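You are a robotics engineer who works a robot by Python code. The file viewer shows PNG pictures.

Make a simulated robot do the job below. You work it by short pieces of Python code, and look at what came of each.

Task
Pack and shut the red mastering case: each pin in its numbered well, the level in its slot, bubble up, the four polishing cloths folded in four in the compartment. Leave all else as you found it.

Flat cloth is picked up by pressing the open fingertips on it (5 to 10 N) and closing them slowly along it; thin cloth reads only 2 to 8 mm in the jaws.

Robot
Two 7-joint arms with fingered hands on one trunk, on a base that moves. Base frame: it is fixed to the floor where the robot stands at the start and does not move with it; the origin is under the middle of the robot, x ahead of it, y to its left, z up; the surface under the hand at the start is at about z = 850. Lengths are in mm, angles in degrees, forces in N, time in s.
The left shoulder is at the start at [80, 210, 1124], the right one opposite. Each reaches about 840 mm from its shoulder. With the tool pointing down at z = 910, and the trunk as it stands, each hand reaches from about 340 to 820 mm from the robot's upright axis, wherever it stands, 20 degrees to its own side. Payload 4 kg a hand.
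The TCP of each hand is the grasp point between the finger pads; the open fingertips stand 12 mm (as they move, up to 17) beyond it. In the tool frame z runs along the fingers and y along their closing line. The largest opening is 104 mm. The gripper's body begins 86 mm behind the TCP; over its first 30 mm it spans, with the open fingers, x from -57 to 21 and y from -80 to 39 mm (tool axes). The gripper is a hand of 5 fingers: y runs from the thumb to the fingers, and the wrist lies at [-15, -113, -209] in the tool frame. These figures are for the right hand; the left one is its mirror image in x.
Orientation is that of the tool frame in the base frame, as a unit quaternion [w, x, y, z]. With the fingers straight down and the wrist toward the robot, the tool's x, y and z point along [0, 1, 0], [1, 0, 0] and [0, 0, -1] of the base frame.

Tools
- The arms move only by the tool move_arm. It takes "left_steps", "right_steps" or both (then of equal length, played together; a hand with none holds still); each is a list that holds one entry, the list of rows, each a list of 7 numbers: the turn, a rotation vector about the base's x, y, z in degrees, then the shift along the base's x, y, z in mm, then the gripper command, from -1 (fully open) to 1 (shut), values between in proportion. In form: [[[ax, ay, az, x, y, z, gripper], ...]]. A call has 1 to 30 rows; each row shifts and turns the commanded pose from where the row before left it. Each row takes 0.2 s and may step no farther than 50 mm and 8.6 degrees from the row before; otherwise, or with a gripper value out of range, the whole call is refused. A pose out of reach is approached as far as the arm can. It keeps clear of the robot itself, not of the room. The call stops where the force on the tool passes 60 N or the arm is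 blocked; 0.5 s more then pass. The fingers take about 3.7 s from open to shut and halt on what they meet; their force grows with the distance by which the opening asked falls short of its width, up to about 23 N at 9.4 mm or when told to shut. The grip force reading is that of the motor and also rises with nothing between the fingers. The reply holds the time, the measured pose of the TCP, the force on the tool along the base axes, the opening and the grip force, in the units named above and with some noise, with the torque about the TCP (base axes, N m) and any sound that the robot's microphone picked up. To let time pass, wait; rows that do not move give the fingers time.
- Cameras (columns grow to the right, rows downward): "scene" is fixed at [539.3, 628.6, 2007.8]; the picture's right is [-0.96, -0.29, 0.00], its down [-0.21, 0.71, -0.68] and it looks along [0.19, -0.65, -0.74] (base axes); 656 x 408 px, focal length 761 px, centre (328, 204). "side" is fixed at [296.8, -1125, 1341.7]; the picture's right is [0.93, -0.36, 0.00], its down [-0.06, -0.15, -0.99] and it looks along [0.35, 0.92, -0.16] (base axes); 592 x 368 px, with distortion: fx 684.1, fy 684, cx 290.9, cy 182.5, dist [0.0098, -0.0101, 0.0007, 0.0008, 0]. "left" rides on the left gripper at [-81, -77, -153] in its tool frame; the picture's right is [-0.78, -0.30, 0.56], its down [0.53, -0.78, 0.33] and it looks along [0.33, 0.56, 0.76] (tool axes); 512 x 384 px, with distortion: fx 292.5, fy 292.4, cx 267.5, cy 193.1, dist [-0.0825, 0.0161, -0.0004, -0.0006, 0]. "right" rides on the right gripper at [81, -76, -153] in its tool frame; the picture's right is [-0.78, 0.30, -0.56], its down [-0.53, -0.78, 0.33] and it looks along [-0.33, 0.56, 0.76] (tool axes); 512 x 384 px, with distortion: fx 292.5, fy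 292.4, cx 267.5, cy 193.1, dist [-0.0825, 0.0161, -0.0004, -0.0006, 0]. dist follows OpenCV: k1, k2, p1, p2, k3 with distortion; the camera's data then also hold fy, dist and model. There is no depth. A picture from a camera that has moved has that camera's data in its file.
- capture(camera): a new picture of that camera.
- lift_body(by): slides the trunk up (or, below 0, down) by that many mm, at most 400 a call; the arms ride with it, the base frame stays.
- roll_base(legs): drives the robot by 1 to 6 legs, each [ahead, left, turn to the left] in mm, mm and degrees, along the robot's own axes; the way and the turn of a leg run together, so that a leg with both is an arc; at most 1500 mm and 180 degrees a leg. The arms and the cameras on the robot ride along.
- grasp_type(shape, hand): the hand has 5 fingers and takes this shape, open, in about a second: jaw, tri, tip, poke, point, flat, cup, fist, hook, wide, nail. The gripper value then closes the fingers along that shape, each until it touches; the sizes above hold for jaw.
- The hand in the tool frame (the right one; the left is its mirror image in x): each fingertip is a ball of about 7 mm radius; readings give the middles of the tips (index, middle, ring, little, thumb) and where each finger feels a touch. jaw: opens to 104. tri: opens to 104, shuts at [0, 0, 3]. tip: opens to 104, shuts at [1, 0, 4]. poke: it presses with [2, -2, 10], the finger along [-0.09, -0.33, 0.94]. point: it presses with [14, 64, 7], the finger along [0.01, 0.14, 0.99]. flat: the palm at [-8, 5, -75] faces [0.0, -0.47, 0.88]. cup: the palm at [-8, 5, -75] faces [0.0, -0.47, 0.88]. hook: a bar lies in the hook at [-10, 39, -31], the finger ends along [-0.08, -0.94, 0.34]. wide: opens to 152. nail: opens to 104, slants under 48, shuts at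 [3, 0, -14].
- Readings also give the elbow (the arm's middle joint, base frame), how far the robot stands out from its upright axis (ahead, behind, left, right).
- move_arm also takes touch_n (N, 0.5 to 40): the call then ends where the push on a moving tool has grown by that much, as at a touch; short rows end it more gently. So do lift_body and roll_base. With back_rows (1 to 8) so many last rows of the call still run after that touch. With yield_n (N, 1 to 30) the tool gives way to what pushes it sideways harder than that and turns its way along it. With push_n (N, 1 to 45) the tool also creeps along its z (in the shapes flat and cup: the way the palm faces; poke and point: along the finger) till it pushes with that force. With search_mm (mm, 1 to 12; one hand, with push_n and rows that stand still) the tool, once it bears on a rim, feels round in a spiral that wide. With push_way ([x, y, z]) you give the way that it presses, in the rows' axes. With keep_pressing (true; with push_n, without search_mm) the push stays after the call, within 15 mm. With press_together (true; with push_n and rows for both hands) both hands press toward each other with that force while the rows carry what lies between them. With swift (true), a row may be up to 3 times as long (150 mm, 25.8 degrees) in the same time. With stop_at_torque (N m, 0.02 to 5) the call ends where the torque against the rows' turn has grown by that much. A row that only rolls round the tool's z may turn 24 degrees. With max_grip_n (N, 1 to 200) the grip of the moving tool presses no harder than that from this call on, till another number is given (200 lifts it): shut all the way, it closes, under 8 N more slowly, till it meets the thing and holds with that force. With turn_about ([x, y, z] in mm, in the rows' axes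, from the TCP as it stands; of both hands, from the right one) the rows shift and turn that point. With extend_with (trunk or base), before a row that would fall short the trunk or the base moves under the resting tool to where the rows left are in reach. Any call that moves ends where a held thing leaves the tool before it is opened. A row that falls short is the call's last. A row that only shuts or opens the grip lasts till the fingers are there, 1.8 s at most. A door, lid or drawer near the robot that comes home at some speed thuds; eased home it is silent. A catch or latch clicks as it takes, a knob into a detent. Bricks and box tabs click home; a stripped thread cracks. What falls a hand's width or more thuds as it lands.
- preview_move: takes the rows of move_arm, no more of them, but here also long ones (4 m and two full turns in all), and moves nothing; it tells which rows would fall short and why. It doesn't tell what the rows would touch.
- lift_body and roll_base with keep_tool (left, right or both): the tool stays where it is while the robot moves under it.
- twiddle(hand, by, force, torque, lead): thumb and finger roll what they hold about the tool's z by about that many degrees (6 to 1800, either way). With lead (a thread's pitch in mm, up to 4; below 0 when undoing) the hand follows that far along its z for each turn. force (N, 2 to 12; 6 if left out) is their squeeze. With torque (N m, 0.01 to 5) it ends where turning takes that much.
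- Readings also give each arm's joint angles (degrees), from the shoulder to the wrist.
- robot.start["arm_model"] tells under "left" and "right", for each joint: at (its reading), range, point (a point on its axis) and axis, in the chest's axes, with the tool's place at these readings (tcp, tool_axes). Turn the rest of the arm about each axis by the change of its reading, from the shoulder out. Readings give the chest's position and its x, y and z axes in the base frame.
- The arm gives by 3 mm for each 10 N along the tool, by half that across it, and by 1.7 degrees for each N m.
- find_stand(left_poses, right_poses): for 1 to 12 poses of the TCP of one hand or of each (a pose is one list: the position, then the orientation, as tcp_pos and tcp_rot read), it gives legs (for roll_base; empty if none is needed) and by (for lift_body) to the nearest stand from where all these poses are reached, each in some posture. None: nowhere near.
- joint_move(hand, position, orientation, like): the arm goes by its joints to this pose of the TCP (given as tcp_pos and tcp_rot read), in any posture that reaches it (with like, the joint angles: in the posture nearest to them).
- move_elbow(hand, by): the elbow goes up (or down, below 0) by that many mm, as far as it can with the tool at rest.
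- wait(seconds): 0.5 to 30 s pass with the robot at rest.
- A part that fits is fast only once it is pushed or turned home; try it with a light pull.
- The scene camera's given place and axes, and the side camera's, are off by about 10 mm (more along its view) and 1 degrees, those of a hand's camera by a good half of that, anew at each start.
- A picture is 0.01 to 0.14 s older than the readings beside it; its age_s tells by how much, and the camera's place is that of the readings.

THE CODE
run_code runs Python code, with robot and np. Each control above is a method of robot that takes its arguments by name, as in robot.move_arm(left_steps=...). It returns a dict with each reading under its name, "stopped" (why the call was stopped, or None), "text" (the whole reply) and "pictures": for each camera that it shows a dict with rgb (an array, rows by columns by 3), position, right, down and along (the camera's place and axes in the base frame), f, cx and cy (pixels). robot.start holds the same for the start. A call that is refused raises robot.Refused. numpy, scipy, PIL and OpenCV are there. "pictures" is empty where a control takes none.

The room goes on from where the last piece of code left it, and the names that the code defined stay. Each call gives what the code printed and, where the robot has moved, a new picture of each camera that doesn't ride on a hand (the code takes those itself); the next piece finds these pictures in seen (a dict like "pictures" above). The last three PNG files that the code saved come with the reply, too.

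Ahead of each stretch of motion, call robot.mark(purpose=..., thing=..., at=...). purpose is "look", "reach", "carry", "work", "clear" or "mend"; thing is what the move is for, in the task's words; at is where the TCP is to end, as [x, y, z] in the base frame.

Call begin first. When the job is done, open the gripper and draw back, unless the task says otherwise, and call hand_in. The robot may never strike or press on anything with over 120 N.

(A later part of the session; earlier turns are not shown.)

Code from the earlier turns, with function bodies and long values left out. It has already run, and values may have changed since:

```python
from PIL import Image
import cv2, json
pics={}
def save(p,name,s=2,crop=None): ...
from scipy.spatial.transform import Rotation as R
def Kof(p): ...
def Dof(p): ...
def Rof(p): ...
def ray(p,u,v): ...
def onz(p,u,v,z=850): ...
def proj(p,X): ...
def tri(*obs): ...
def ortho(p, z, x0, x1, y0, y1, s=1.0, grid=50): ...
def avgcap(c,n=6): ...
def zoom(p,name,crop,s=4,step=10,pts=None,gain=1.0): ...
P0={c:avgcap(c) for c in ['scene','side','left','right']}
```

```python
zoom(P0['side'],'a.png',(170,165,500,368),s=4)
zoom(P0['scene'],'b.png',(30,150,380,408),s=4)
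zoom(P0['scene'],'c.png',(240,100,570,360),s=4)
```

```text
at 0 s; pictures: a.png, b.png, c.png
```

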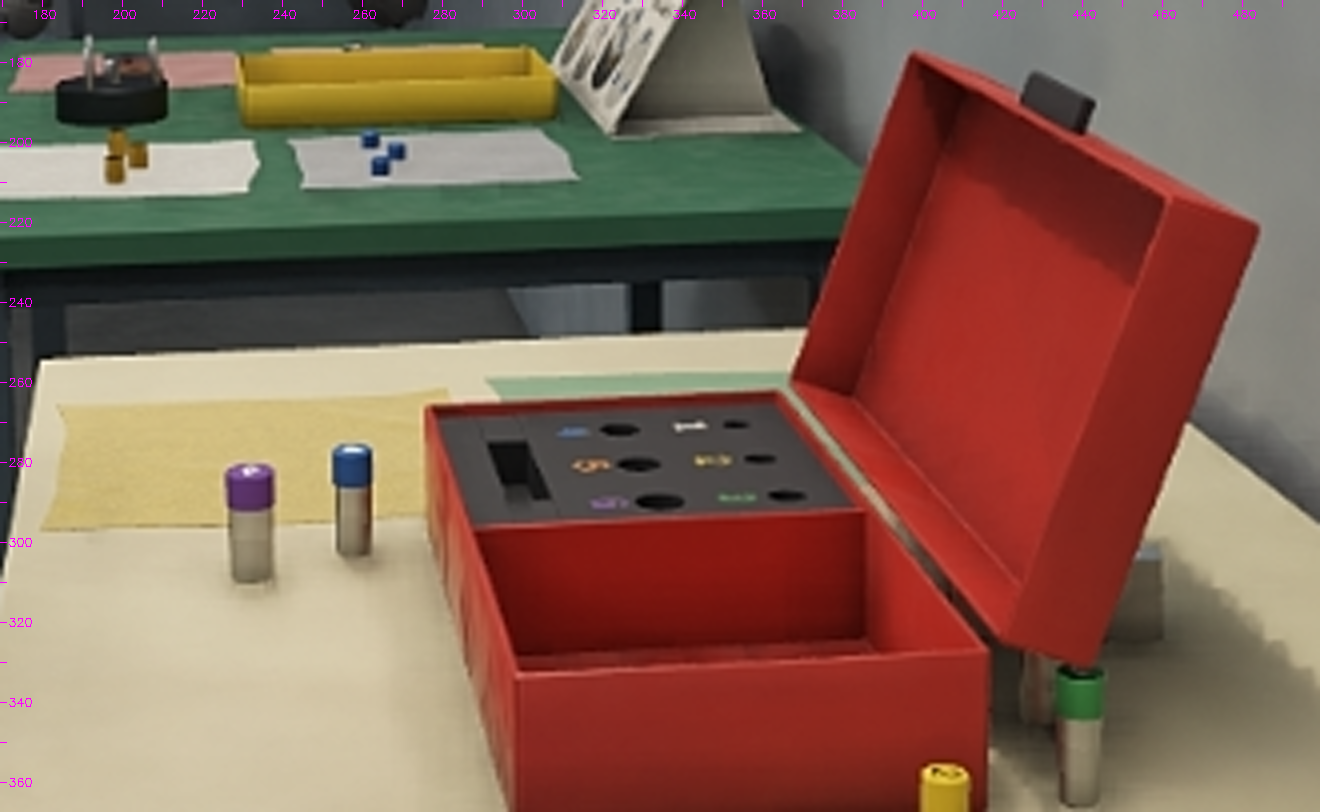

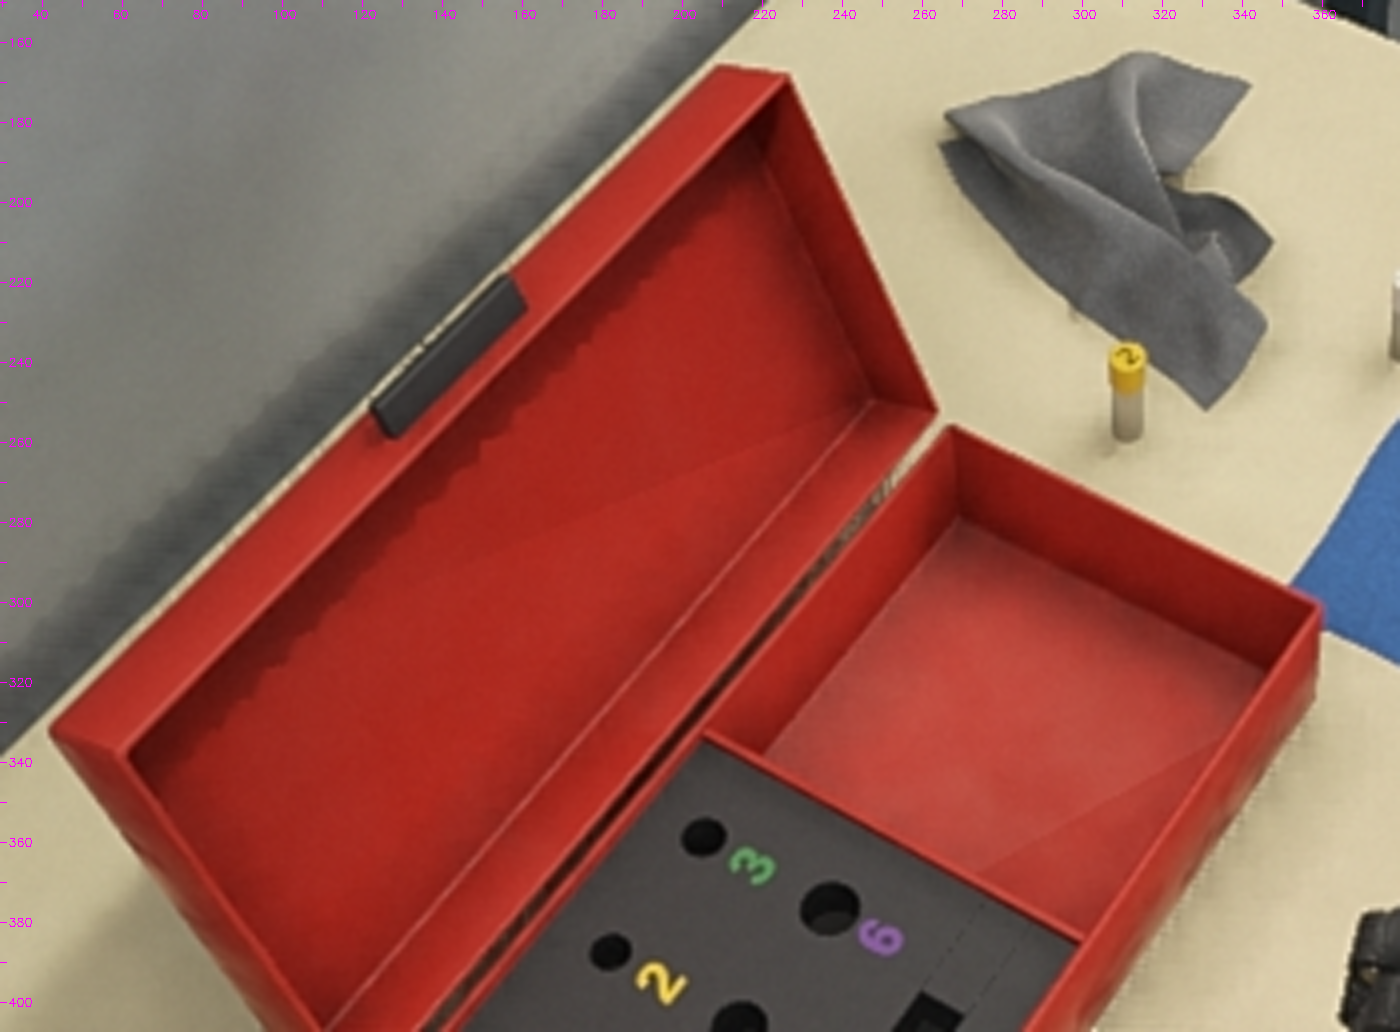

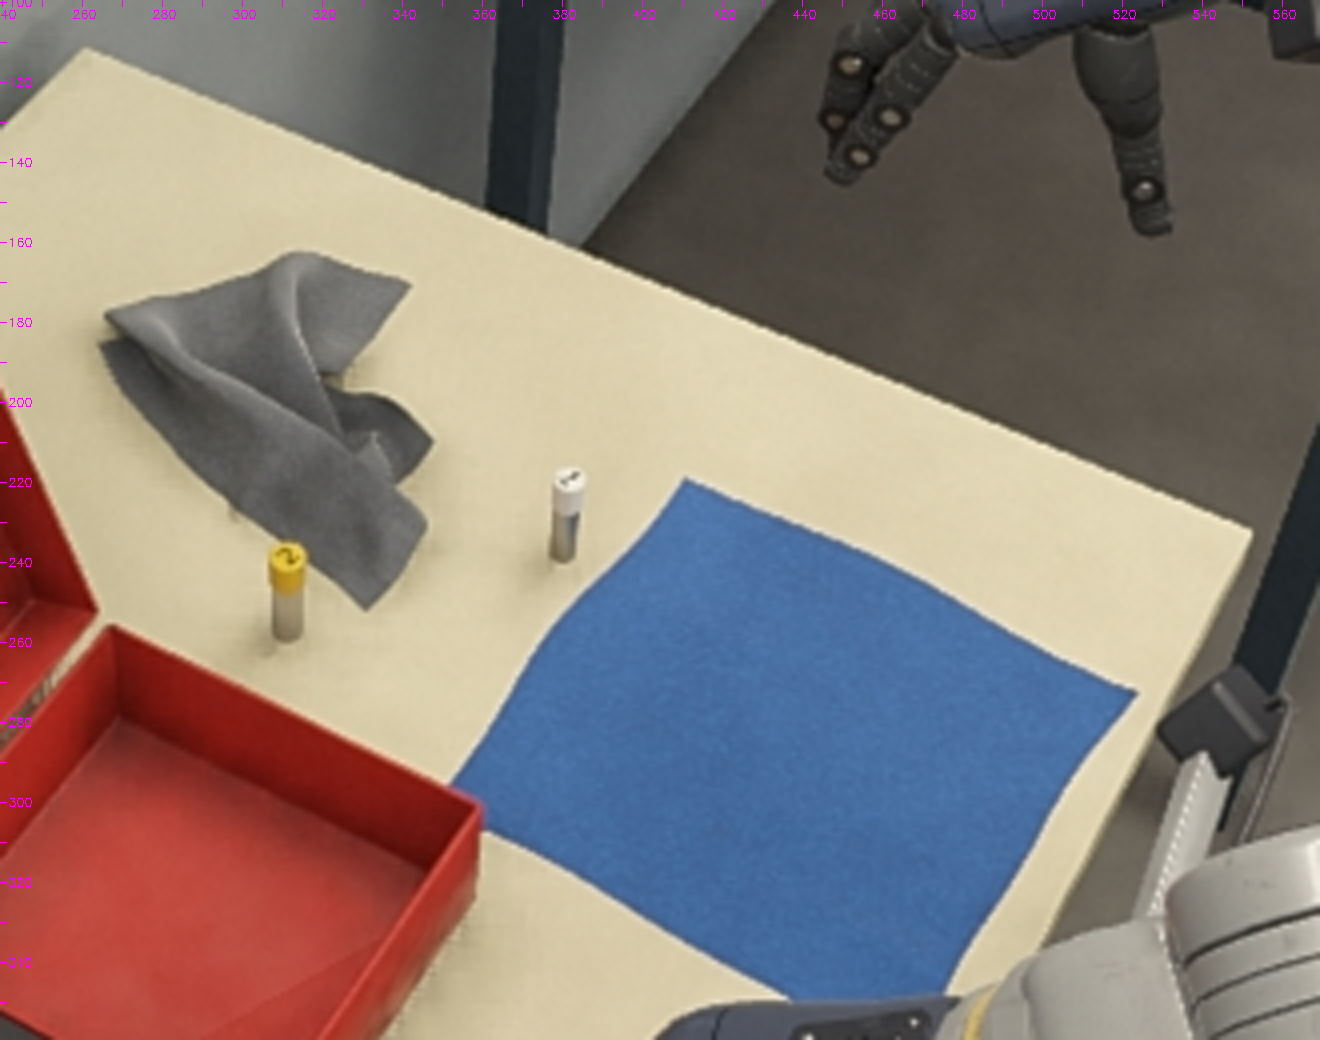

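```python
from scipy.optimize import least_squares
OBS=[]  # (picture dict, camera name, point name, u, v, sigma)
def addobs(p,cam,crop,s,d,sig=0.5):
    for k,(x,y) in d.items(): OBS.append((p,cam,k,crop[0]+x/s-.5,crop[1]+y/s-.5,sig))
addobs(P0['side'],'side',(170,165),4,dict(w1=(736,425),w2=(759,459),w3=(787,496),w4=(620,430),w5=(638,465),w6=(659,502),FL=(425,406),BL=(783,391),FR=(516,676),BR=(989,650),lidFL=(914,51),lidFR=(1170,196),lidFRt=(1260,225),lidBR=(1003,643),lidBL=(790,383),p6=(250,470),p4=(352,450),p2=(945,771),t_p6=(252,578),t_p4=(354,552),t_FL=(41,360),t_yFR=(40,530),t_yBL=(447,388),t_gFL=(484,379)))
addobs(P0['left'],'left',(220,0),4,dict(w1=(350,406),w2=(453,353),w3=(565,295),w4=(370,496),w5=(479,444),w6=(598,387),FL=(325,682),BL=(274,395),t_cFL=(390,731),lidFL=(58,68),lidBL=(270,381),p4=(412,747),p6=(492,836),t_p4=(457,784),t_p6=(535,868),t_yBL=(6,827),inBR=(1030,108)))
addobs(P0['left'],'left',(0,0),2,dict(t_FL=(377,638),t_yFR=(642,574),t_gFL=(428,400),t_BL=(388,207)),0.8)
addobs(P0['right'],'right',(0,0),4,dict(w3=(447,92),w6=(331,132),w5=(229,25),FR=(543,632),BR=(838,414),t_cFR=(514,694),lidFR=(1139,99),lidBR=(852,404),p2=(895,598),p1=(955,881),t_p2=(852,644),t_p1=(904,908),gA=(862,716),gB=(1200,870)))
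addobs(P0['right'],'right',(0,0),2,dict(t_bBR=(489,528),t_bFR=(310,762)),0.8)
addobs(P0['scene'],'scene',(30,150),4,dict(w3=(704,837),w6=(830,908),w2=(610,952),BR=(949,423),FR=(1324,606),t_cFR=(1316,700),lidFR=(789,74),lidFRt=(718,64),lidBR=(938,411),lidFL=(122,756),p2=(1128,356),t_p2=(1127,430),inBR=(960,517),gA=(1206,410),gB=(1252,85)))
addobs(P0['scene'],'scene',(240,100),4,dict(p1=(569,478),t_p1=(563,551),t_bBR=(686,478),t_bFR=(1138,692),t_FR=(1253,532),t_BR=(85,47)))
CAMS=['scene','side','left','right']
CAL={c:np.zeros(6) for c in CAMS}
def corr(p,cam,c=None):
    c=CAL[cam] if c is None else c
    Rm=Rof(p);U,_,Vt=np.linalg.svd(Rm);Rm=U@Vt
    q=dict(p);Rn=R.from_rotvec(np.radians(c[:3])).as_matrix()@Rm
    q['right'],q['down'],q['along']=Rn;q['position']=np.array(p['position'])+Rm.T@c[3:];return q
def fproj(p,X):
    c=Rof(p)@(X-p['position']);a=c[0]/c[2];b=c[1]/c[2];D=Dof(p);r2=a*a+b*b;k=1+D[0]*r2+D[1]*r2*r2
    return np.array([(a*k+2*D[2]*a*b+D[3]*(r2+2*a*a))*p['f']+p['cx'],(b*k+D[2]*(r2+2*b*b)+2*D[3]*a*b)*p.get('fy',p['f'])+p['cy']])
ZT=[850.,3.]
def BA(extra=None,verbose=True):
    names=sorted({o[2] for o in OBS});X0=[]
    for n in names:
        ob=[(corr(o[0],o[1]),o[3],o[4]) for o in OBS if o[2]==n]
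        X0.append(onz(*ob[0],ZT[0]) if n.startswith('t_') or len(ob)<2 else tri(*ob)[0])
    x0=np.concatenate([np.concatenate([CAL[c] for c in CAMS]),[ZT[0]],np.ravel(X0)])
    def f(x):
        cal={c:x[6*i:6*i+6] for i,c in enumerate(CAMS)};zt=x[24];X=dict(zip(names,x[25:].reshape(-1,3)));r=[];cache={}
        for p,cam,n,u,v,s in OBS:
            if id(p) not in cache: cache[id(p)]=corr(p,cam,cal[cam])
            r+=list((fproj(cache[id(p)],X[n])-[u,v])/s)
        for c in CAMS:
            k=1 if c in('scene','side') else .55
            r+=list(cal[c][:3]/(.7*k))+list(cal[c][3:]/(np.array([7,7,14.])*k))
        r.append((zt-ZT[0])/ZT[1])
        for n in names:
            if n.startswith('t_'): r.append((X[n][2]-zt)/1.)
            if n[0]=='w' and n!='w3': r.append((X[n][2]-X['w3'][2])/.3)
            if n in('FL','BL','BR'): r.append((X[n][2]-X['FR'][2])/.5)
        if extra: r+=extra(X)
        return np.array(r)
    s=least_squares(f,x0,loss='soft_l1',f_scale=2,x_scale='jac')
    x=s.x
    for i,c in enumerate(CAMS): CAL[c]=x[6*i:6*i+6]
    X=dict(zip(names,x[25:].reshape(-1,3)));r=f(x)
    if verbose:
        print('rms',np.sqrt(np.mean(r[:2*len(OBS)]**2)),'zt',x[24])
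        for c in CAMS: print(c,np.round(CAL[c],2).tolist())
        for i,o in enumerate(OBS):
            if np.hypot(*r[2*i:2*i+2])>2.5: print('  out',o[1],o[2],r[2*i:2*i+2])
    return X
PT=BA()
for n in PT: print(n,PT[n])
```

```text
rms 0.6113243413497748 zt 849.9229410566496
scene [0.05, -0.52, 0.02, 9.22, -14.62, -6.08]
side [0.16, 0.04, -0.55, 5.74, 0.93, -1.87]
left [-0.1, 0.29, -0.33, 0.2, 0.69, -0.93]
right [0.41, 0.15, -0.05, -3.51, -1.86, 3.7]
  out right lidFR [-5.  -0.1]
BL [980.8 187.6 920.5]
BR [ 880.9 -194.2  920.9]
FL [789.  236.8 920.7]
FR [ 689.3 -145.6  920.7]
gA [ 784.2 -290.7  850.1]
gB [ 824.6 -518.3  848.4]
inBR [ 878.2 -192.3  853.2]
lidBL [985.1 185.4 925. ]
lidBR [ 886.7 -196.8  925. ]
lidFL [1048.4  167.4 1109.8]
lidFR [ 948.9 -215.1 1111.2]
lidFRt [ 986.6 -222.8 1097.3]
p1 [ 700.1 -354.4  906.8]
p2 [ 817.  -266.8  907.9]
p4 [739.2 216.5 907.1]
p6 [678.4 203.3 907.1]
t_BL [1361.5  497.7  849.9]
t_BR [1060.8 -651.1  849.9]
t_FL [666.9 677.3 849.7]
t_FR [ 368.7 -468.7  849.9]
t_bBR [ 651.6 -422.   849.9]
t_bFR [ 413.1 -349.6  849.9]
t_cFL [789.9 235.1 849.9]
t_cFR [ 690.6 -144.5  849.7]
t_gFL [928.6 511.7 849.9]
t_p1 [ 700.6 -355.1  850.3]
t_p2 [ 818.3 -267.7  850.1]
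t_p4 [740.  216.9 850.1]
t_p6 [678.9 202.9 849.4]
t_yBL [895.3 493.9 850.4]
t_yFR [590.8 320.5 849.8]
w1 [938.1 156.2 914.4]
w2 [922.6  96.9 914.4]
w3 [906.7  36.8 914.4]
w4 [876.4 172.2 914.4]
w5 [860.2 112.6 914.4]
w6 [844.7  52.9 914.4]
at 0 s; pictures: none, as the robot has not moved
```

```python
TH=np.radians(-14.6)
RT=R.from_euler('z',TH).as_matrix()   # table axes -> base frame
def T2B(p): return RT@np.array(p,float)
def B2T(p): return RT.T@np.array(p,float)
for n in PT: print(n,B2T(PT[n]))
def tcam(p,cam):
    q=corr(p,cam)
    for k in('position','right','down','along'): q[k]=RT.T@q[k]
    return q
S=tcam(P0['side'],'side')
print('p3',onz(S,439.3,364.8),onz(S,439.5,332.5,907))
print('p5',onz(S,430.0,344.3))
print('level corner',onz(S,459.7,324.3),onz(S,447,324.8))
c=onz(S,459.7,324.3)
for z in (885,890,895,900): print(z,proj(S,[c[0],c[1],z]))
print(onz(S,459.3,300.2,897))
for c,n in [('scene','a'),('left','b'),('right','c')]:
    Image.fromarray(ortho(tcam(P0[c],c),850,420,1220,-420,880,1.0)).save(n+'.png')
```

```text
BL [901.9 428.8 920.5]
BR [901.5  34.1 920.9]
FL [703.9 428.1 920.7]
FR [703.8  32.8 920.7]
gA [832.2 -83.7 850.1]
gB [ 928.6 -293.7  848.4]
inBR [898.3  35.3 853.2]
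lidBL [906.6 427.7 925. ]
lidBR [907.7  33.1 925. ]
lidFL [ 972.3  426.3 1109.8]
lidFR [ 972.5   31.  1111.2]
lidFRt [1010.9   33.1 1097.3]
p1 [ 766.8 -166.5  906.8]
p2 [857.9 -52.3 907.9]
p4 [660.8 395.8 907.1]
p6 [605.3 367.7 907.1]
t_BL [1192.   824.8  849.9]
t_BR [1190.7 -362.6  849.9]
t_FL [474.6 823.5 849.7]
t_FR [ 475.  -360.6  849.9]
t_bBR [ 736.9 -244.1  849.9]
t_bFR [ 487.9 -234.2  849.9]
t_cFL [705.2 426.6 849.9]
t_cFR [704.8  34.2 849.7]
t_gFL [769.6 729.3 849.9]
t_p1 [ 767.5 -167.1  850.3]
t_p2 [859.3 -52.8 850.1]
t_p4 [661.5 396.4 850.1]
t_p6 [605.8 367.4 849.4]
t_yBL [741.9 703.6 850.4]
t_yFR [491.  459.1 849.8]
w1 [868.5 387.6 914.4]
w2 [868.4 326.3 914.4]
w3 [868.1 264.2 914.4]
w4 [804.7 387.6 914.4]
w5 [804.  325.8 914.4]
w6 [804.1 264.1 914.4]
p3 [943.5  39.7 850. ] [942.6  40.1 907. ]
p5 [955.3 126.5 850. ]
level corner [1043.3  214.6  850. ] [1018.   215.3  850. ]
885 [[460.2 307.1]]
890 [[460.3 304.6]]
895 [[460.4 302.2]]
900 [[460.4 299.7]]
[1043.3  220.5  897. ]
at 0 s; pictures: a.png, b.png, c.png
```

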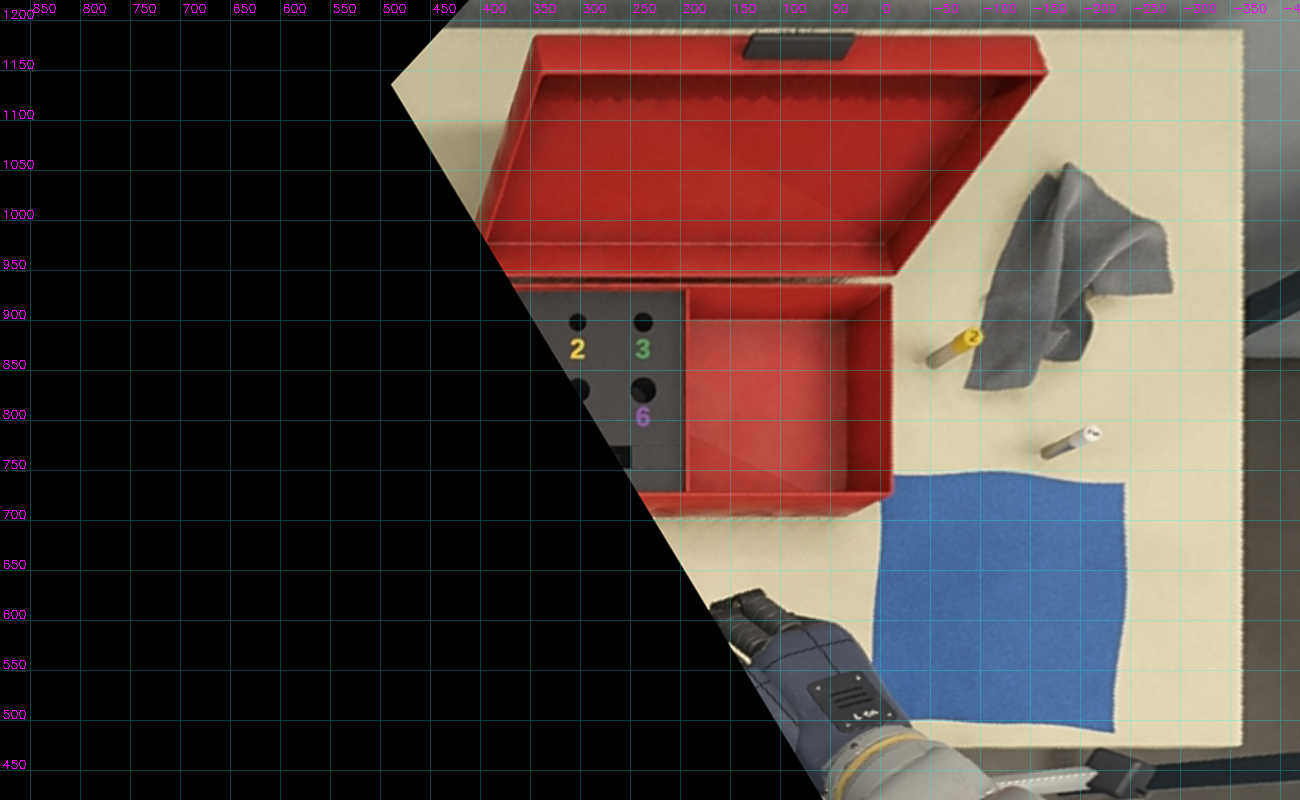

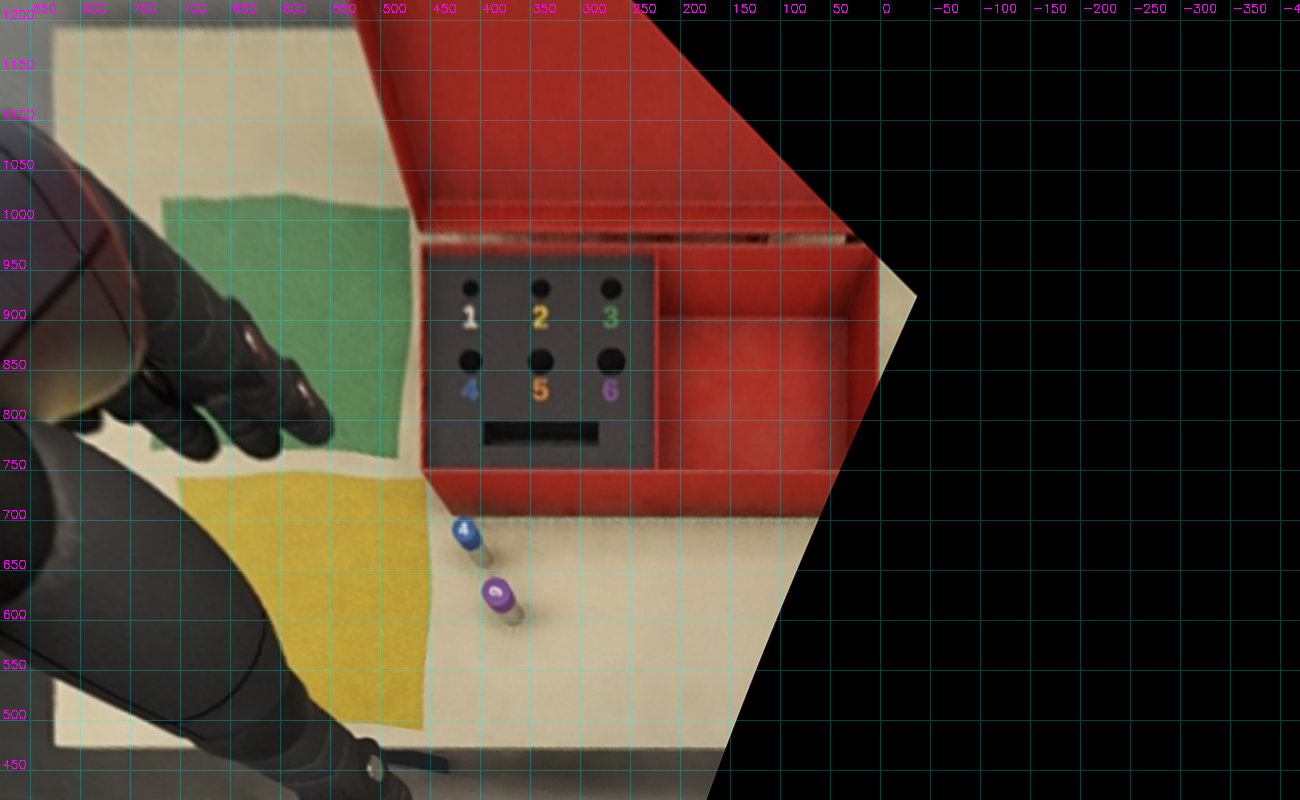

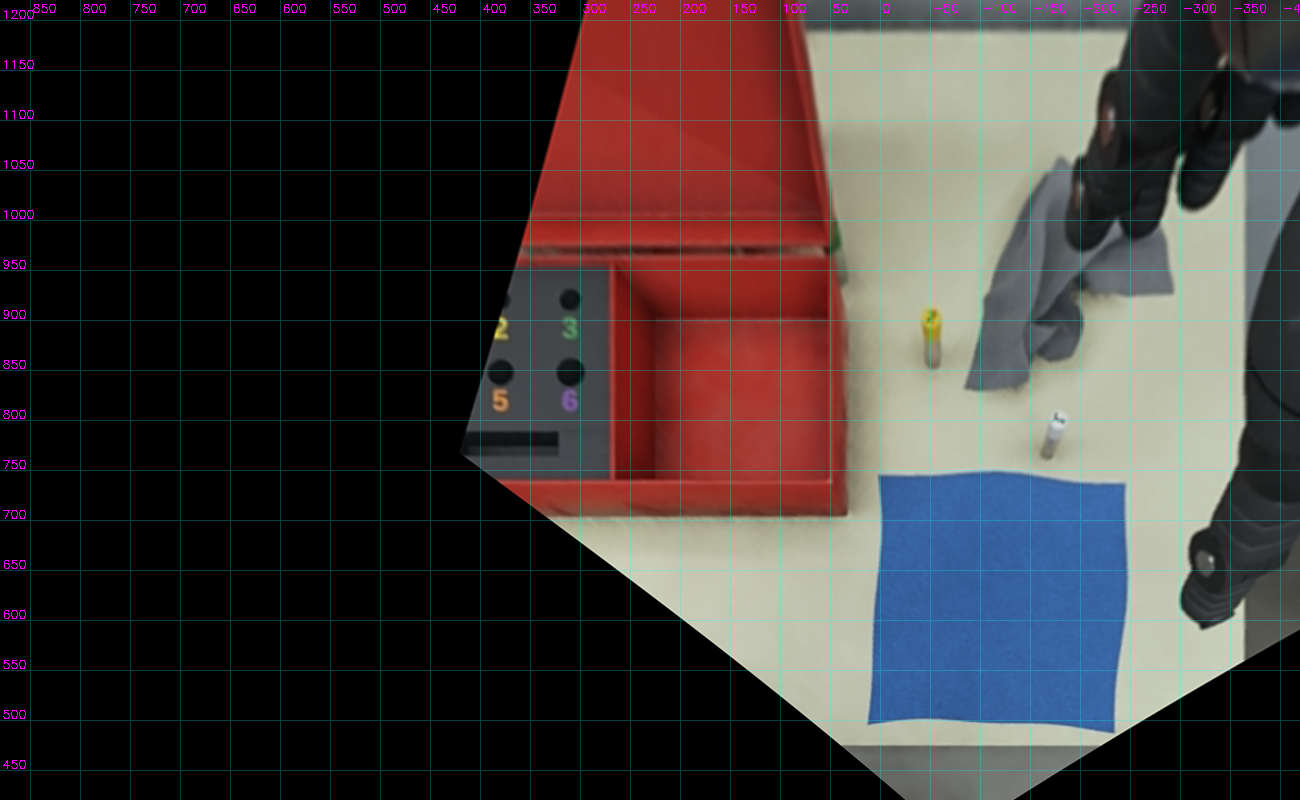

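```python
zoom(P0['right'],'a.png',(0,300,120,384),s=8,gain=1.5)
Rc=corr(P0['right'],'right')
for z in (0,200,300,400,600,800): print(z,onz(Rc,3,364,z),onz(Rc,8,383,z))
Sc=tcam(P0['scene'],'scene')
def zp(crop,s,x,y): return crop[0]+x/s-.5,crop[1]+y/s-.5
zoom(P0['scene'],'b.png',(110,205,175,270),s=14,step=5,gain=1.5)
zoom(P0['side'],'c.png',(410,170,460,215),s=18,step=5,gain=1.5)
def Rtool(yaw=0,pitch=0,roll=0):
    # table axes; fingers (tool y) point along yaw; pitch>0 leans the tool's z ahead; roll>0 leans tool z to the left
    R0=np.array([[0,1,0],[1,0,0],[0,0,-1.]]).T
    return R.from_euler('z',yaw,degrees=True).as_matrix()@R.from_euler('y',-pitch,degrees=True).as_matrix()@R.from_euler('x',roll,degrees=True).as_matrix()@R0
def pose7(p,Rm):
    q=R.from_matrix(RT@Rm).as_quat();return list(map(float,T2B(p)))+[float(q[3]),float(q[0]),float(q[1]),float(q[2])]
L=[pose7([661,396,895],Rtool(0)),pose7([605,368,895],Rtool(0)),pose7([804,264,930],Rtool(0)),pose7([1005,230,1115],Rtool(0)),pose7([695,230,985],Rtool(0,55))]
Rr=[pose7([767,-167,895],Rtool(0)),pose7([868,388,930],Rtool(40)),pose7([943,40,895],Rtool(70)),pose7([1000,225,885],Rtool(45))]
print(robot.find_stand(left_poses=L,right_poses=Rr))
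```

```text
0 [ 236.6 -102.7    0. ] [ 192.1 -149.3    0. ]
200 [ 268.3 -115.   200. ] [ 230.3 -154.8  200. ]
300 [ 284.1 -121.1  300. ] [ 249.3 -157.5  300. ]
400 [ 300.  -127.3  400. ] [ 268.4 -160.2  400. ]
600 [ 331.6 -139.5  600. ] [ 306.6 -165.7  600. ]
800 [ 363.3 -151.8  800. ] [ 344.7 -171.2  800. ]
{'stopped': None, 'text': 'legs: [[450.0, 0.0, 0.0]]\nby: 200.0', 'legs': [[450.0, 0.0, 0.0]], 'by': 200.0, 'pictures': {}}
at 0 s; pictures: scene, side, a.png, b.png, c.png
```

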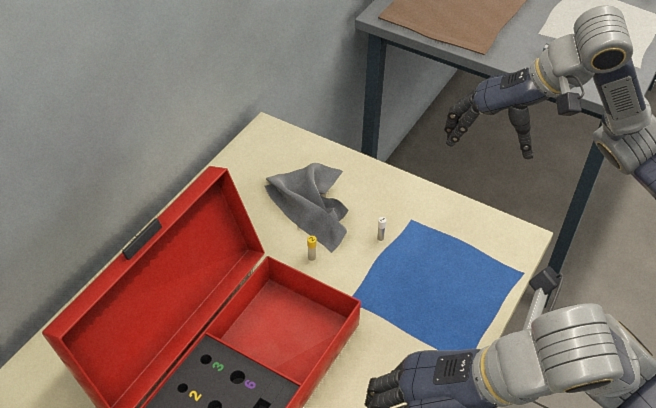

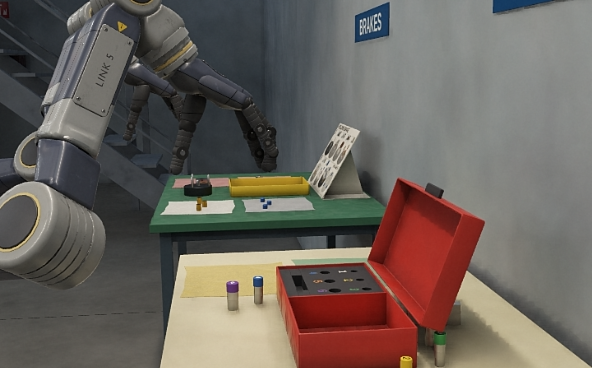

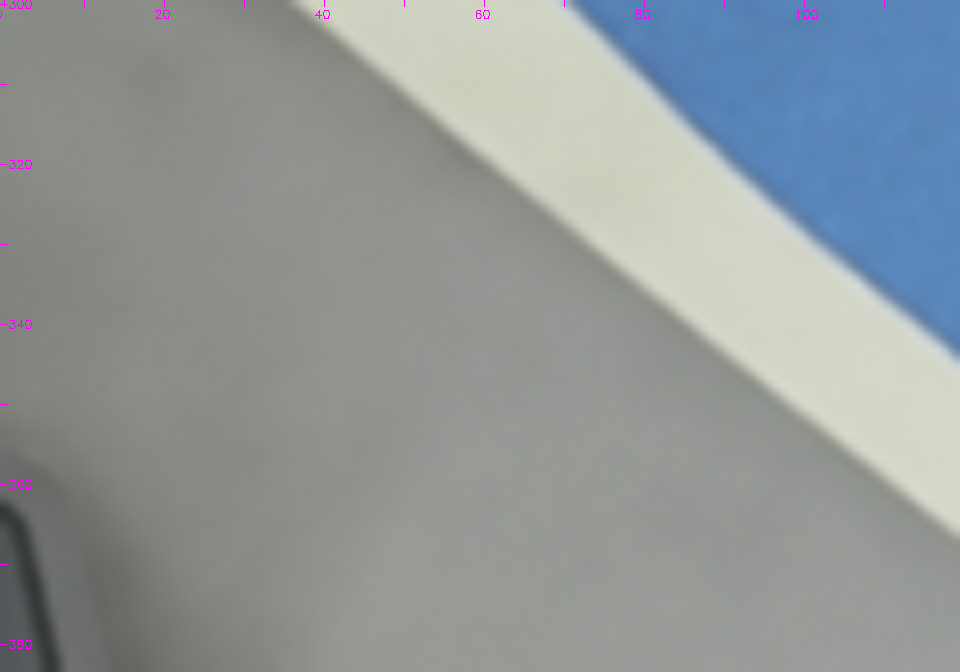

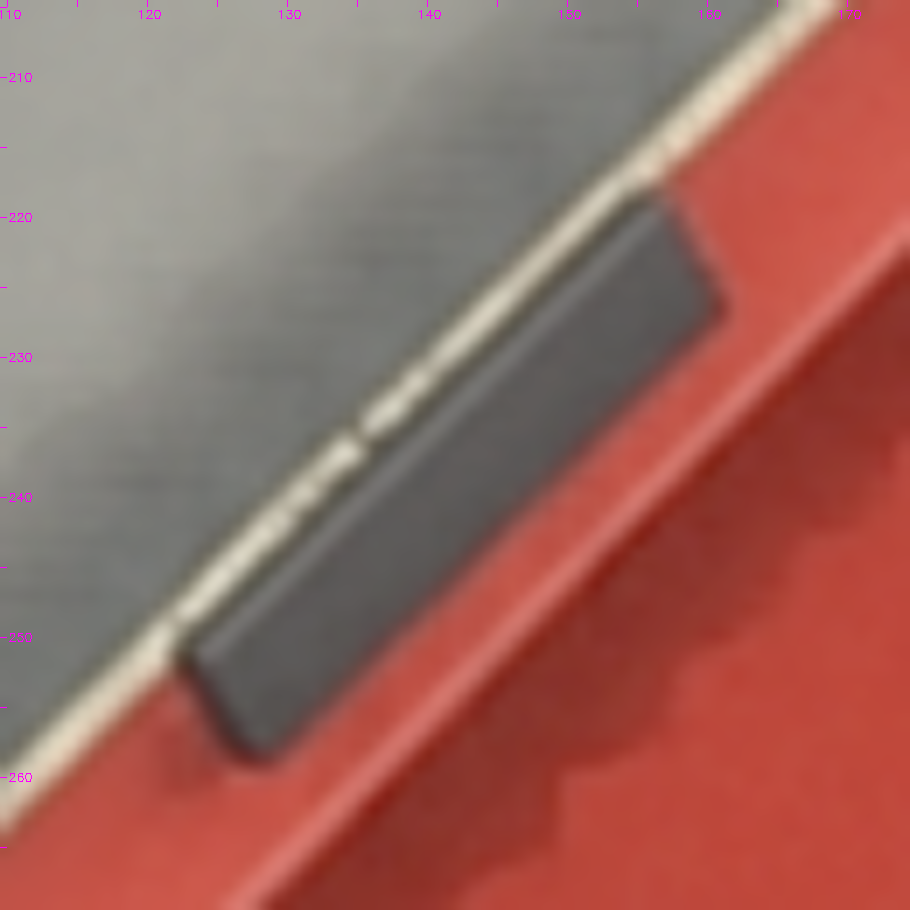

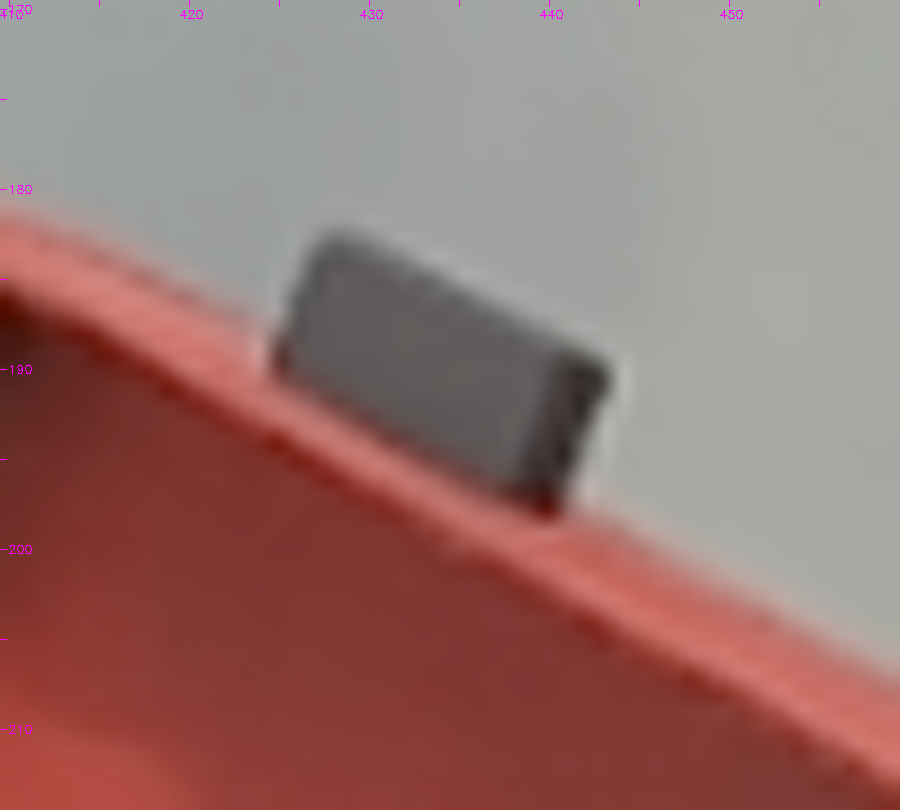

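```python
print(tri((Sc,*zp((110,205),14,192,655)),(S,*zp((410,170),18,330,232))))
print(tri((Sc,*zp((110,205),14,660,190)),(S,*zp((410,170),18,565,350))))
print(tri((Sc,*zp((110,205),14,730,310)),(S,*zp((410,170),18,510,500))))
print(tri((Sc,*zp((110,205),14,262,770)),(S,*zp((410,170),18,268,375))))
AM=robot.start['arm_model']
def rodr(a,t):
    K=np.array([[0,-a[2],a[1]],[a[2],0,-a[0]],[-a[1],a[0],0]]);return np.eye(3)+np.sin(t)*K+(1-np.cos(t))*K@K
AMn={h:dict(at=np.array(AM[h]['at']),pt=np.array(AM[h]['point']),ax=np.array(AM[h]['axis'])/np.linalg.norm(AM[h]['axis'],axis=1)[:,None],rg=np.array(AM[h]['range']),tcp=np.array(AM[h]['tcp']),R=np.array(AM[h]['tool_axes']).T) for h in('left','right')}
def fk(h,q):
    m=AMn[h];Rm=np.eye(3);t=np.zeros(3);pts=[];axs=[]
    for i in range(7):
        pts.append(Rm@m['pt'][i]+t);axs.append(Rm@m['ax'][i])
        Ri=rodr(m['ax'][i],np.radians(q[i]-m['at'][i]));t=t+Rm@(m['pt'][i]-Ri@m['pt'][i]);Rm=Rm@Ri
    return Rm@m['tcp']+t,Rm@m['R'],np.array(pts),np.array(axs)
def ik(h,p,Rm,q0,it=60):
    q=np.array(q0,float);rg=AMn[h]['rg']
    for k in range(it):
        pp,RR,pts,axs=fk(h,q);e=np.r_[p-pp,200*R.from_matrix(Rm@RR.T).as_rotvec()]
        if np.linalg.norm(e)<.3: break
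        J=np.vstack([np.cross(axs,pp-pts).T,200*axs.T])
        for _ in range(3):
            dq=J.T@np.linalg.solve(J@J.T+100*np.eye(6),e)
            bad=((q<=rg[:,0]+.01)&(dq<0))|((q>=rg[:,1]-.01)&(dq>0))
            if not bad.any():break
            J[:,bad]=0
        dq=np.degrees(dq);dq*=min(1,15/max(1e-9,np.abs(dq).max()));q=np.clip(q+dq,rg[:,0],rg[:,1])
    return q,np.linalg.norm(e)
def reach(h,p,Rm,stand,n=6):
    # stand: u,v,heading (table axes), chest z
    Rz=R.from_euler('z',stand[2],degrees=True).as_matrix();pc=Rz.T@(np.array(p,float)-[stand[0],stand[1],stand[3]]);Rc=Rz.T@Rm
    best=None;rng=np.random.default_rng(0)
    for k in range(n):
        q0=AMn[h]['at']+(0 if k==0 else rng.normal(0,30,7));q0=np.clip(q0,AMn[h]['rg'][:,0],AMn[h]['rg'][:,1])
        q,e=ik(h,pc,Rc,q0)
        if best is None or e<best[1]: best=(q,e)
        if e<.5:break
    pts=fk(h,best[0])[2]@Rz.T+[stand[0],stand[1],stand[3]]
    return round(best[1],1),np.round(best[0]),np.round(pts[3]),np.round(pts[5])
tests=[('left',[661,396,895],Rtool(-20)),('left',[605,368,895],Rtool(-30)),('left',[804,264,930],Rtool(-20)),('left',[1000,230,1118],Rtool(0,10)),('left',[695,230,985],Rtool(0,55)),
('right',[767,-167,895],Rtool(20)),('right',[868,388,930],Rtool(35)),('right',[943,40,895],Rtool(60)),('right',[955,127,895],Rtool(60)),('right',[1000,225,885],Rtool(60))]
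for st in [(250,230,0,1124),(300,230,0,1124),(300,230,0,1224),(330,230,0,1200)]:
    print(st)
    for h,p,Rm in tests: print('  ',h,p,*reach(h,p,Rm,st))
```

```text
(array([ 990.8,  268.7, 1123.7]), [0.4, 0.4])
(array([ 990.7,  190.5, 1124. ]), [0.3, 0.3])
(array([ 984.5,  190.4, 1108. ]), [0.5, 0.5])
(array([ 984.4,  269. , 1108.1]), [0.5, 0.5])
(250, 230, 0, 1124)
   left [661, 396, 895] 0.1 [ -60.   58.   79.  127.  -31. -105.  -65.] [438. 212. 964.] [ 559.  449. 1104.]
   left [605, 368, 895] 0.0 [ -69.   64.   86.  136.  -34. -108.  -79.] [403. 183. 989.] [ 514.  438. 1104.]
   left [804, 264, 930] 0.0 [-55.  64.  58.  90. -38. -89. -34.] [466. 213. 986.] [ 702.  317. 1139.]
   left [1000, 230, 1118] 0.1 [-26. 102.  42.  16. -57. -68.  14.] [ 587.  299. 1172.] [ 852.  245. 1304.]
   left [695, 230, 985] 0.0 [-98.   6.  44. 121. -72. -58.  49.] [312. 428. 824.] [ 458.  245. 1012.]
   right [767, -167, 895] 0.0 [ 64.  54. -44.  85.  58. -88. -25.] [ 418. -194.  935.] [ 665. -220. 1104.]
   right [868, 388, 930] 0.1 [-13.  80. -61.  44.  51. -67.  18.] [ 617.   71. 1066.] [ 783.  311. 1139.]
   right [943, 40, 895] 0.0 [ 17.  79. -43.  23.  75. -78. -62.] [ 603.  -76. 1055.] [ 899.  -66. 1104.]
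   right [955, 127, 895] 0.0 [  7.  81. -45.  19.  75. -73. -57.] [ 617.  -28. 1064.] [ 911.   21. 1104.]
   right [1000, 225, 885] 25.7 [ -9.  86. -39.   2.  70. -60. -58.] [ 623.   53. 1087.] [ 917.  116. 1089.]
(300, 230, 0, 1124)
   left [661, 396, 895] 0.0 [ -66.   60.   85.  137.  -33. -107.  -71.] [463. 195. 974.] [ 559.  449. 1104.]
   left [605, 368, 895] 0.0 [ -76.   67.   92.  146.  -36. -109.  -85.] [ 423.  167. 1008.] [ 514.  438. 1104.]
   left [804, 264, 930] 0.1 [-62.  60.  58. 101. -38. -94. -34.] [482. 207. 967.] [ 702.  317. 1139.]
   left [1000, 230, 1118] 0.2 [-37.  93.  41.  43. -56. -77.   4.] [ 608.  249. 1128.] [ 852.  245. 1304.]
   left [695, 230, 985] 0.3 [-101.   -1.   33.  125.  -78.  -71.   54.] [371. 463. 824.] [ 458.  245. 1012.]
   right [767, -167, 895] 0.0 [ 71.  48. -44.  95.  58. -94. -25.] [ 435. -185.  914.] [ 665. -220. 1104.]
   right [868, 388, 930] 0.0 [ -9.  77. -63.  60.  48. -73.  28.] [ 667.   48. 1051.] [ 784.  311. 1139.]
   right [943, 40, 895] 0.0 [ 27.  70. -46.  49.  73. -82. -51.] [ 618. -116. 1009.] [ 899.  -66. 1104.]
   right [955, 127, 895] 0.2 [ 17.  71. -48.  47.  72. -77. -43.] [ 640.  -76. 1017.] [ 911.   21. 1104.]
   right [1000, 225, 885] 0.0 [ -4.  81. -47.  16.  74. -67. -50.] [ 672.   26. 1067.] [ 956.  119. 1094.]
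(300, 230, 0, 1224)
   left [661, 396, 895] 0.0 [-83.  46. 113. 130.  -9. -89. -66.] [ 384.  219. 1022.] [ 559.  449. 1104.]
   left [605, 368, 895] 0.1 [-93.  55. 126. 137.  -5. -91. -82.] [ 349.  191. 1060.] [ 514.  438. 1104.]
   left [804, 264, 930] 0.3 [-68.  47.  69.  99. -27. -81. -32.] [ 441.  235. 1015.] [ 702.  317. 1139.]
   left [1000, 230, 1118] 0.0 [-41.  80.  45.  53. -53. -70.   2.] [ 589.  239. 1159.] [ 852.  245. 1304.]
   left [695, 230, 985] 0.0 [-107.  -14.   33.  112.  -82.  -76.   79.] [393. 529. 937.] [ 458.  245. 1012.]
   right [767, -167, 895] 0.2 [ 76.  36. -52.  90.  52. -82. -35.] [ 404. -146.  976.] [ 665. -220. 1104.]
   right [868, 388, 930] 0.0 [ -9.  67. -68.  58.  42. -62.  29.] [ 650.   44. 1102.] [ 784.  311. 1139.]
   right [943, 40, 895] 0.0 [ 26.  62. -49.  43.  73. -72. -59.] [ 603. -106. 1073.] [ 899.  -66. 1104.]
   right [955, 127, 895] 0.2 [ 16.  63. -51.  41.  72. -67. -51.] [ 625.  -68. 1080.] [ 911.   21. 1104.]
   right [1000, 225, 885] 1.9 [ -9.  77. -41.   2.  74. -57. -63.] [ 664.   53. 1141.] [ 953.  119. 1094.]
(330, 230, 0, 1200)
   left [661, 396, 895] 0.1 [-85.  51. 115. 137. -11. -93. -71.] [ 411.  202. 1018.] [ 559.  449. 1104.]
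   left [605, 368, 895] 0.1 [-94.  61. 129. 145.  -6. -93. -86.] [ 373.  175. 1064.] [ 514.  438. 1104.]
   left [804, 264, 930] 0.2 [-72.  47.  68. 107. -29. -86. -31.] [456. 232. 989.] [ 702.  317. 1139.]
   left [1000, 230, 1118] 0.0 [-45.  80.  44.  61. -53. -75.  -1.] [ 605.  225. 1134.] [ 852.  245. 1304.]
   left [695, 230, 985] 0.2 [-106.  -13.   26.  118.  -84.  -82.   75.] [423. 527. 912.] [ 458.  245. 1012.]
   right [767, -167, 895] 0.1 [ 79.  35. -50.  97.  53. -88. -35.] [ 422. -140.  947.] [ 665. -220. 1104.]
   right [868, 388, 930] 0.2 [ -6.  68. -69.  67.  41. -68.  34.] [ 682.   33. 1081.] [ 783.  311. 1139.]
   right [943, 40, 895] 0.1 [ 32.  59. -50.  57.  71. -77. -52.] [ 612. -124. 1036.] [ 899.  -66. 1104.]
   right [955, 127, 895] 0.0 [ 22.  61. -53.  55.  69. -71. -43.] [ 638.  -89. 1044.] [ 911.   21. 1104.]
   right [1000, 225, 885] 0.0 [  2.  69. -51.  31.  72. -62. -45.] [ 682.   -4. 1083.] [ 956.  119. 1094.]
at 0 s; pictures: none, as the robot has not moved
```

```python
from scipy.spatial.transform import Slerp
ST=dict(robot.start); GR={'left':-1.,'right':-1.}
def upd(r,show=True):
    for k,v in r.items():
        if k!='pictures': ST[k]=v
    if show: status(r)
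    return r
def cur(h):
    q=ST[h+'_tcp_rot'];return B2T(ST[h+'_tcp_pos']),RT.T@R.from_quat([q[1],q[2],q[3],q[0]]).as_matrix()
def ypr(Rm):
    e=R.from_matrix(Rm@Rtool().T).as_euler('ZYX',degrees=True);return np.array([e[0],-e[1],e[2]])
def status(r=None,hands=('left','right')):
    if r is not None:
        if r.get('stopped'): print('STOPPED:',r['stopped'])
        known=('clock','left_','right_','trunk','robot x','stands','chest')
        for l in r['text'].split('\n'):
            if l and (not l.startswith(known) or 'touch' in l or 'feel' in l): print('  >',l)
    x=ST['robot x, y, heading'];print('t',ST['clock'],'base',B2T([x[0],x[1],0])[:2],round(x[2]+14.6,1),'chest z',ST['chest position'][2])
    for h in hands:
        p,Rm=cur(h);print(' ',h[0],p,ypr(Rm),'F',B2T(ST[h+'_contact_force']),'gap',ST[h+'_finger_gap'],'gf',ST[h+'_gripper_force'],'elb',np.round(B2T(ST[h+'_elbow'])),'q',np.round(ST[h+'_joint angles']).astype(int).tolist())
def g_of(mm): return float(np.clip(1-mm/52.,-1,1))
def mark(purpose,thing,at): robot.mark(purpose=purpose,thing=thing,at=[round(float(a),1) for a in T2B(at)])
def dense(P,Rs,blend=60,N=400):
    # polyline with rounded corners; returns positions, rotations, and the waypoint parameter
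    P=[np.array(p,float) for p in P];k=len(P);out=[P[0]];par=[0.]
    for i in range(1,k-1):
        a=np.linalg.norm(P[i]-P[i-1]);b=np.linalg.norm(P[i+1]-P[i]);fa=min(blend/max(a,1e-6),.5 if i>1 else .8);fb=min(blend/max(b,1e-6),.5 if i<k-2 else .8)
        A=P[i]+(P[i-1]-P[i])*fa;Bp=P[i]+(P[i+1]-P[i])*fb
        for t in np.linspace(0,1,21):
            out.append((1-t)**2*A+2*t*(1-t)*P[i]+t*t*Bp);par.append((1-t)**2*(i-fa)+2*t*(1-t)*i+t*t*(i+fb)+1e-7*len(par))
    out.append(P[-1]);par.append(k-1.);par=np.array(par);out=np.array(out)
    s=np.linspace(0,k-1,N);X=np.stack([np.interp(s,par,out[:,j]) for j in range(3)],1)
    return X,Slerp(np.arange(k),R.from_matrix(np.array(Rs)))(s),s
def plan(h,wps,v=40,w=7,n=None,blend=60,ramp=3,start=None):
    # wps: list of (pos, rot or None, opening in mm or None: asked for from the start of that leg)
    p0,R0=cur(h) if start is None else start;P=[p0];Rs=[R0];G=[];g=GR[h]
    for wp in wps:
        P.append(wp[0]);Rs.append(Rs[-1] if len(wp)<2 or wp[1] is None else wp[1])
        if len(wp)>2 and wp[2] is not None: g=g_of(wp[2])
        G.append(g)
    X,Q,s=dense(P,Rs,blend)
    c=np.maximum(np.linalg.norm(np.diff(X,axis=0),axis=1)/v,np.degrees((Q[1:]*Q[:-1].inv()).magnitude())/w)+1e-9;c=np.r_[0,np.cumsum(c)]
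    def prof(n):
        i=np.arange(n);sp=np.minimum(1,np.minimum((i+.7)/(ramp+.3),(n-i-.3)/(ramp+.3)));return sp
    if n is None:
        n=1
        while prof(n).sum()<c[-1]: n+=1
    sp=prof(n);cc=np.cumsum(sp)/sp.sum()*c[-1];ss=np.clip(np.interp(cc,c,s),0,s[-1])
    Xi=np.stack([np.interp(ss,s,X[:,j]) for j in range(3)],1);Qi=Slerp(s,Q)(ss).as_matrix()
    return [(Xi[i],Qi[i],G[min(int(ss[i]-1e-6),len(G)-1)]) for i in range(n)]
def torows(h,traj,start=None):
    p,Rm=cur(h) if start is None else start;rows=[]
    for x,Q,g in traj:
        rows.append([*map(float,RT@R.from_matrix(Q@Rm.T).as_rotvec(degrees=True)),*map(float,RT@(x-p)),float(g)]);p,Rm=x,Q
    return rows
def send(rows,show=True,**kw):
    # rows: dict hand -> list of rows
    n=max(len(r) for r in rows.values())
    for h in rows: rows[h]=rows[h]+[[0]*6+[rows[h][-1][6]]]*(n-len(rows[h]))
    for i in range(0,n,30):
        r=robot.move_arm(**{h+'_steps':[rows[h][i:i+30]] for h in rows},**kw)
        for h in rows: GR[h]=rows[h][min(n,i+30)-1][6]
        upd(r,show or bool(r['stopped']))
        if r['stopped']: break
    return r
def go(h,wps,v=40,w=7,n=None,blend=60,show=True,ramp=3,**kw):
    return send({h:torows(h,plan(h,wps,v,w,n,blend,ramp))},show,**kw)
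def go2(wl,wr,v=40,w=7,blend=60,show=True,n=None,ramp=3,**kw):
    if n is None: n=max(len(plan('left',wl,v,w,None,blend,ramp)),len(plan('right',wr,v,w,None,blend,ramp)))
    return send({'left':torows('left',plan('left',wl,v,w,n,blend,ramp)),'right':torows('right',plan('right',wr,v,w,n,blend,ramp))},show,**kw)
def pre(d,v=40,w=7,blend=60):
    n=max(len(plan(h,d[h],v,w,None,blend)) for h in d)
    if n>30: n=30
    r=robot.preview_move(**{h+'_steps':[torows(h,plan(h,d[h],v,w,n,blend))] for h in d});print(n,'rows:',r['text'])
def rel(d,n=1,g=None,h=None): return [[0,0,0,*map(float,RT@np.array(d,float)/n),GR[h] if g is None else g]]*n
def leg(u,v,hd):
    x=ST['robot x, y, heading'];t=T2B([u,v,0]);th=np.radians(hd-14.6-x[2]);d=R.from_euler('z',-np.radians(x[2])-th/2).as_matrix()@(t-[x[0],x[1],0])
    d/=np.sinc(th/2/np.pi);return [float(d[0]),float(d[1]),float(np.degrees(th))]
def cap(c,n=3):
    return avgcap(c,n)
def T(p,c): return tcam(p,c)
print(leg(220,250,0))
mark('reach','pin 4',[750,448,1226])
r=upd(robot.roll_base(legs=[leg(220,250,0)]))
r=upd(robot.lift_body(by=110,keep_tool='both'))
P1={c:cap(c) for c in CAMS}
save(P1['left'],'b.png');save(P1['right'],'c.png')
```

```text
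[248.2686066946823, 221.92682390208216, -14.600000000000001]
t 2.6 base [215.6 247.7] -0.6 chest z 1123.6
  l [ 748.7  445.2 1225.3] [-0.4 -0.2  0.1] F [-0.7  0.3  1.5] gap 103.7 gf 0.0 elb [ 542.  300. 1199.] q [-30, 107, 39, 74, -64, -116, -33]
  r [ 742.8  -23.7 1223.7] [-0.4 -0.2  0.1] F [-0.6 -1.3  0.3] gap 103.7 gf 0.1 elb [ 515. -156. 1182.] q [39, 104, -34, 72, 64, -115, 23]
t 5.0 base [215.6 247.8] -0.6 chest z 1235.3
  l [ 747.6  444.4 1225.1] [-0.4 -0.1  0.2] F [0.1 0.  0.1] gap 103.7 gf 0.0 elb [ 533.  273. 1223.] q [-35, 90, 44, 92, -60, -110, -39]
  r [ 742.2  -24.8 1223.6] [-0.4 -0.1  0.2] F [-0.4 -0.3  0.2] gap 103.7 gf 0.2 elb [ 499. -178. 1200.] q [44, 86, -39, 91, 59, -110, 27]
at 5 s; pictures: scene, side, b.png, c.png
```

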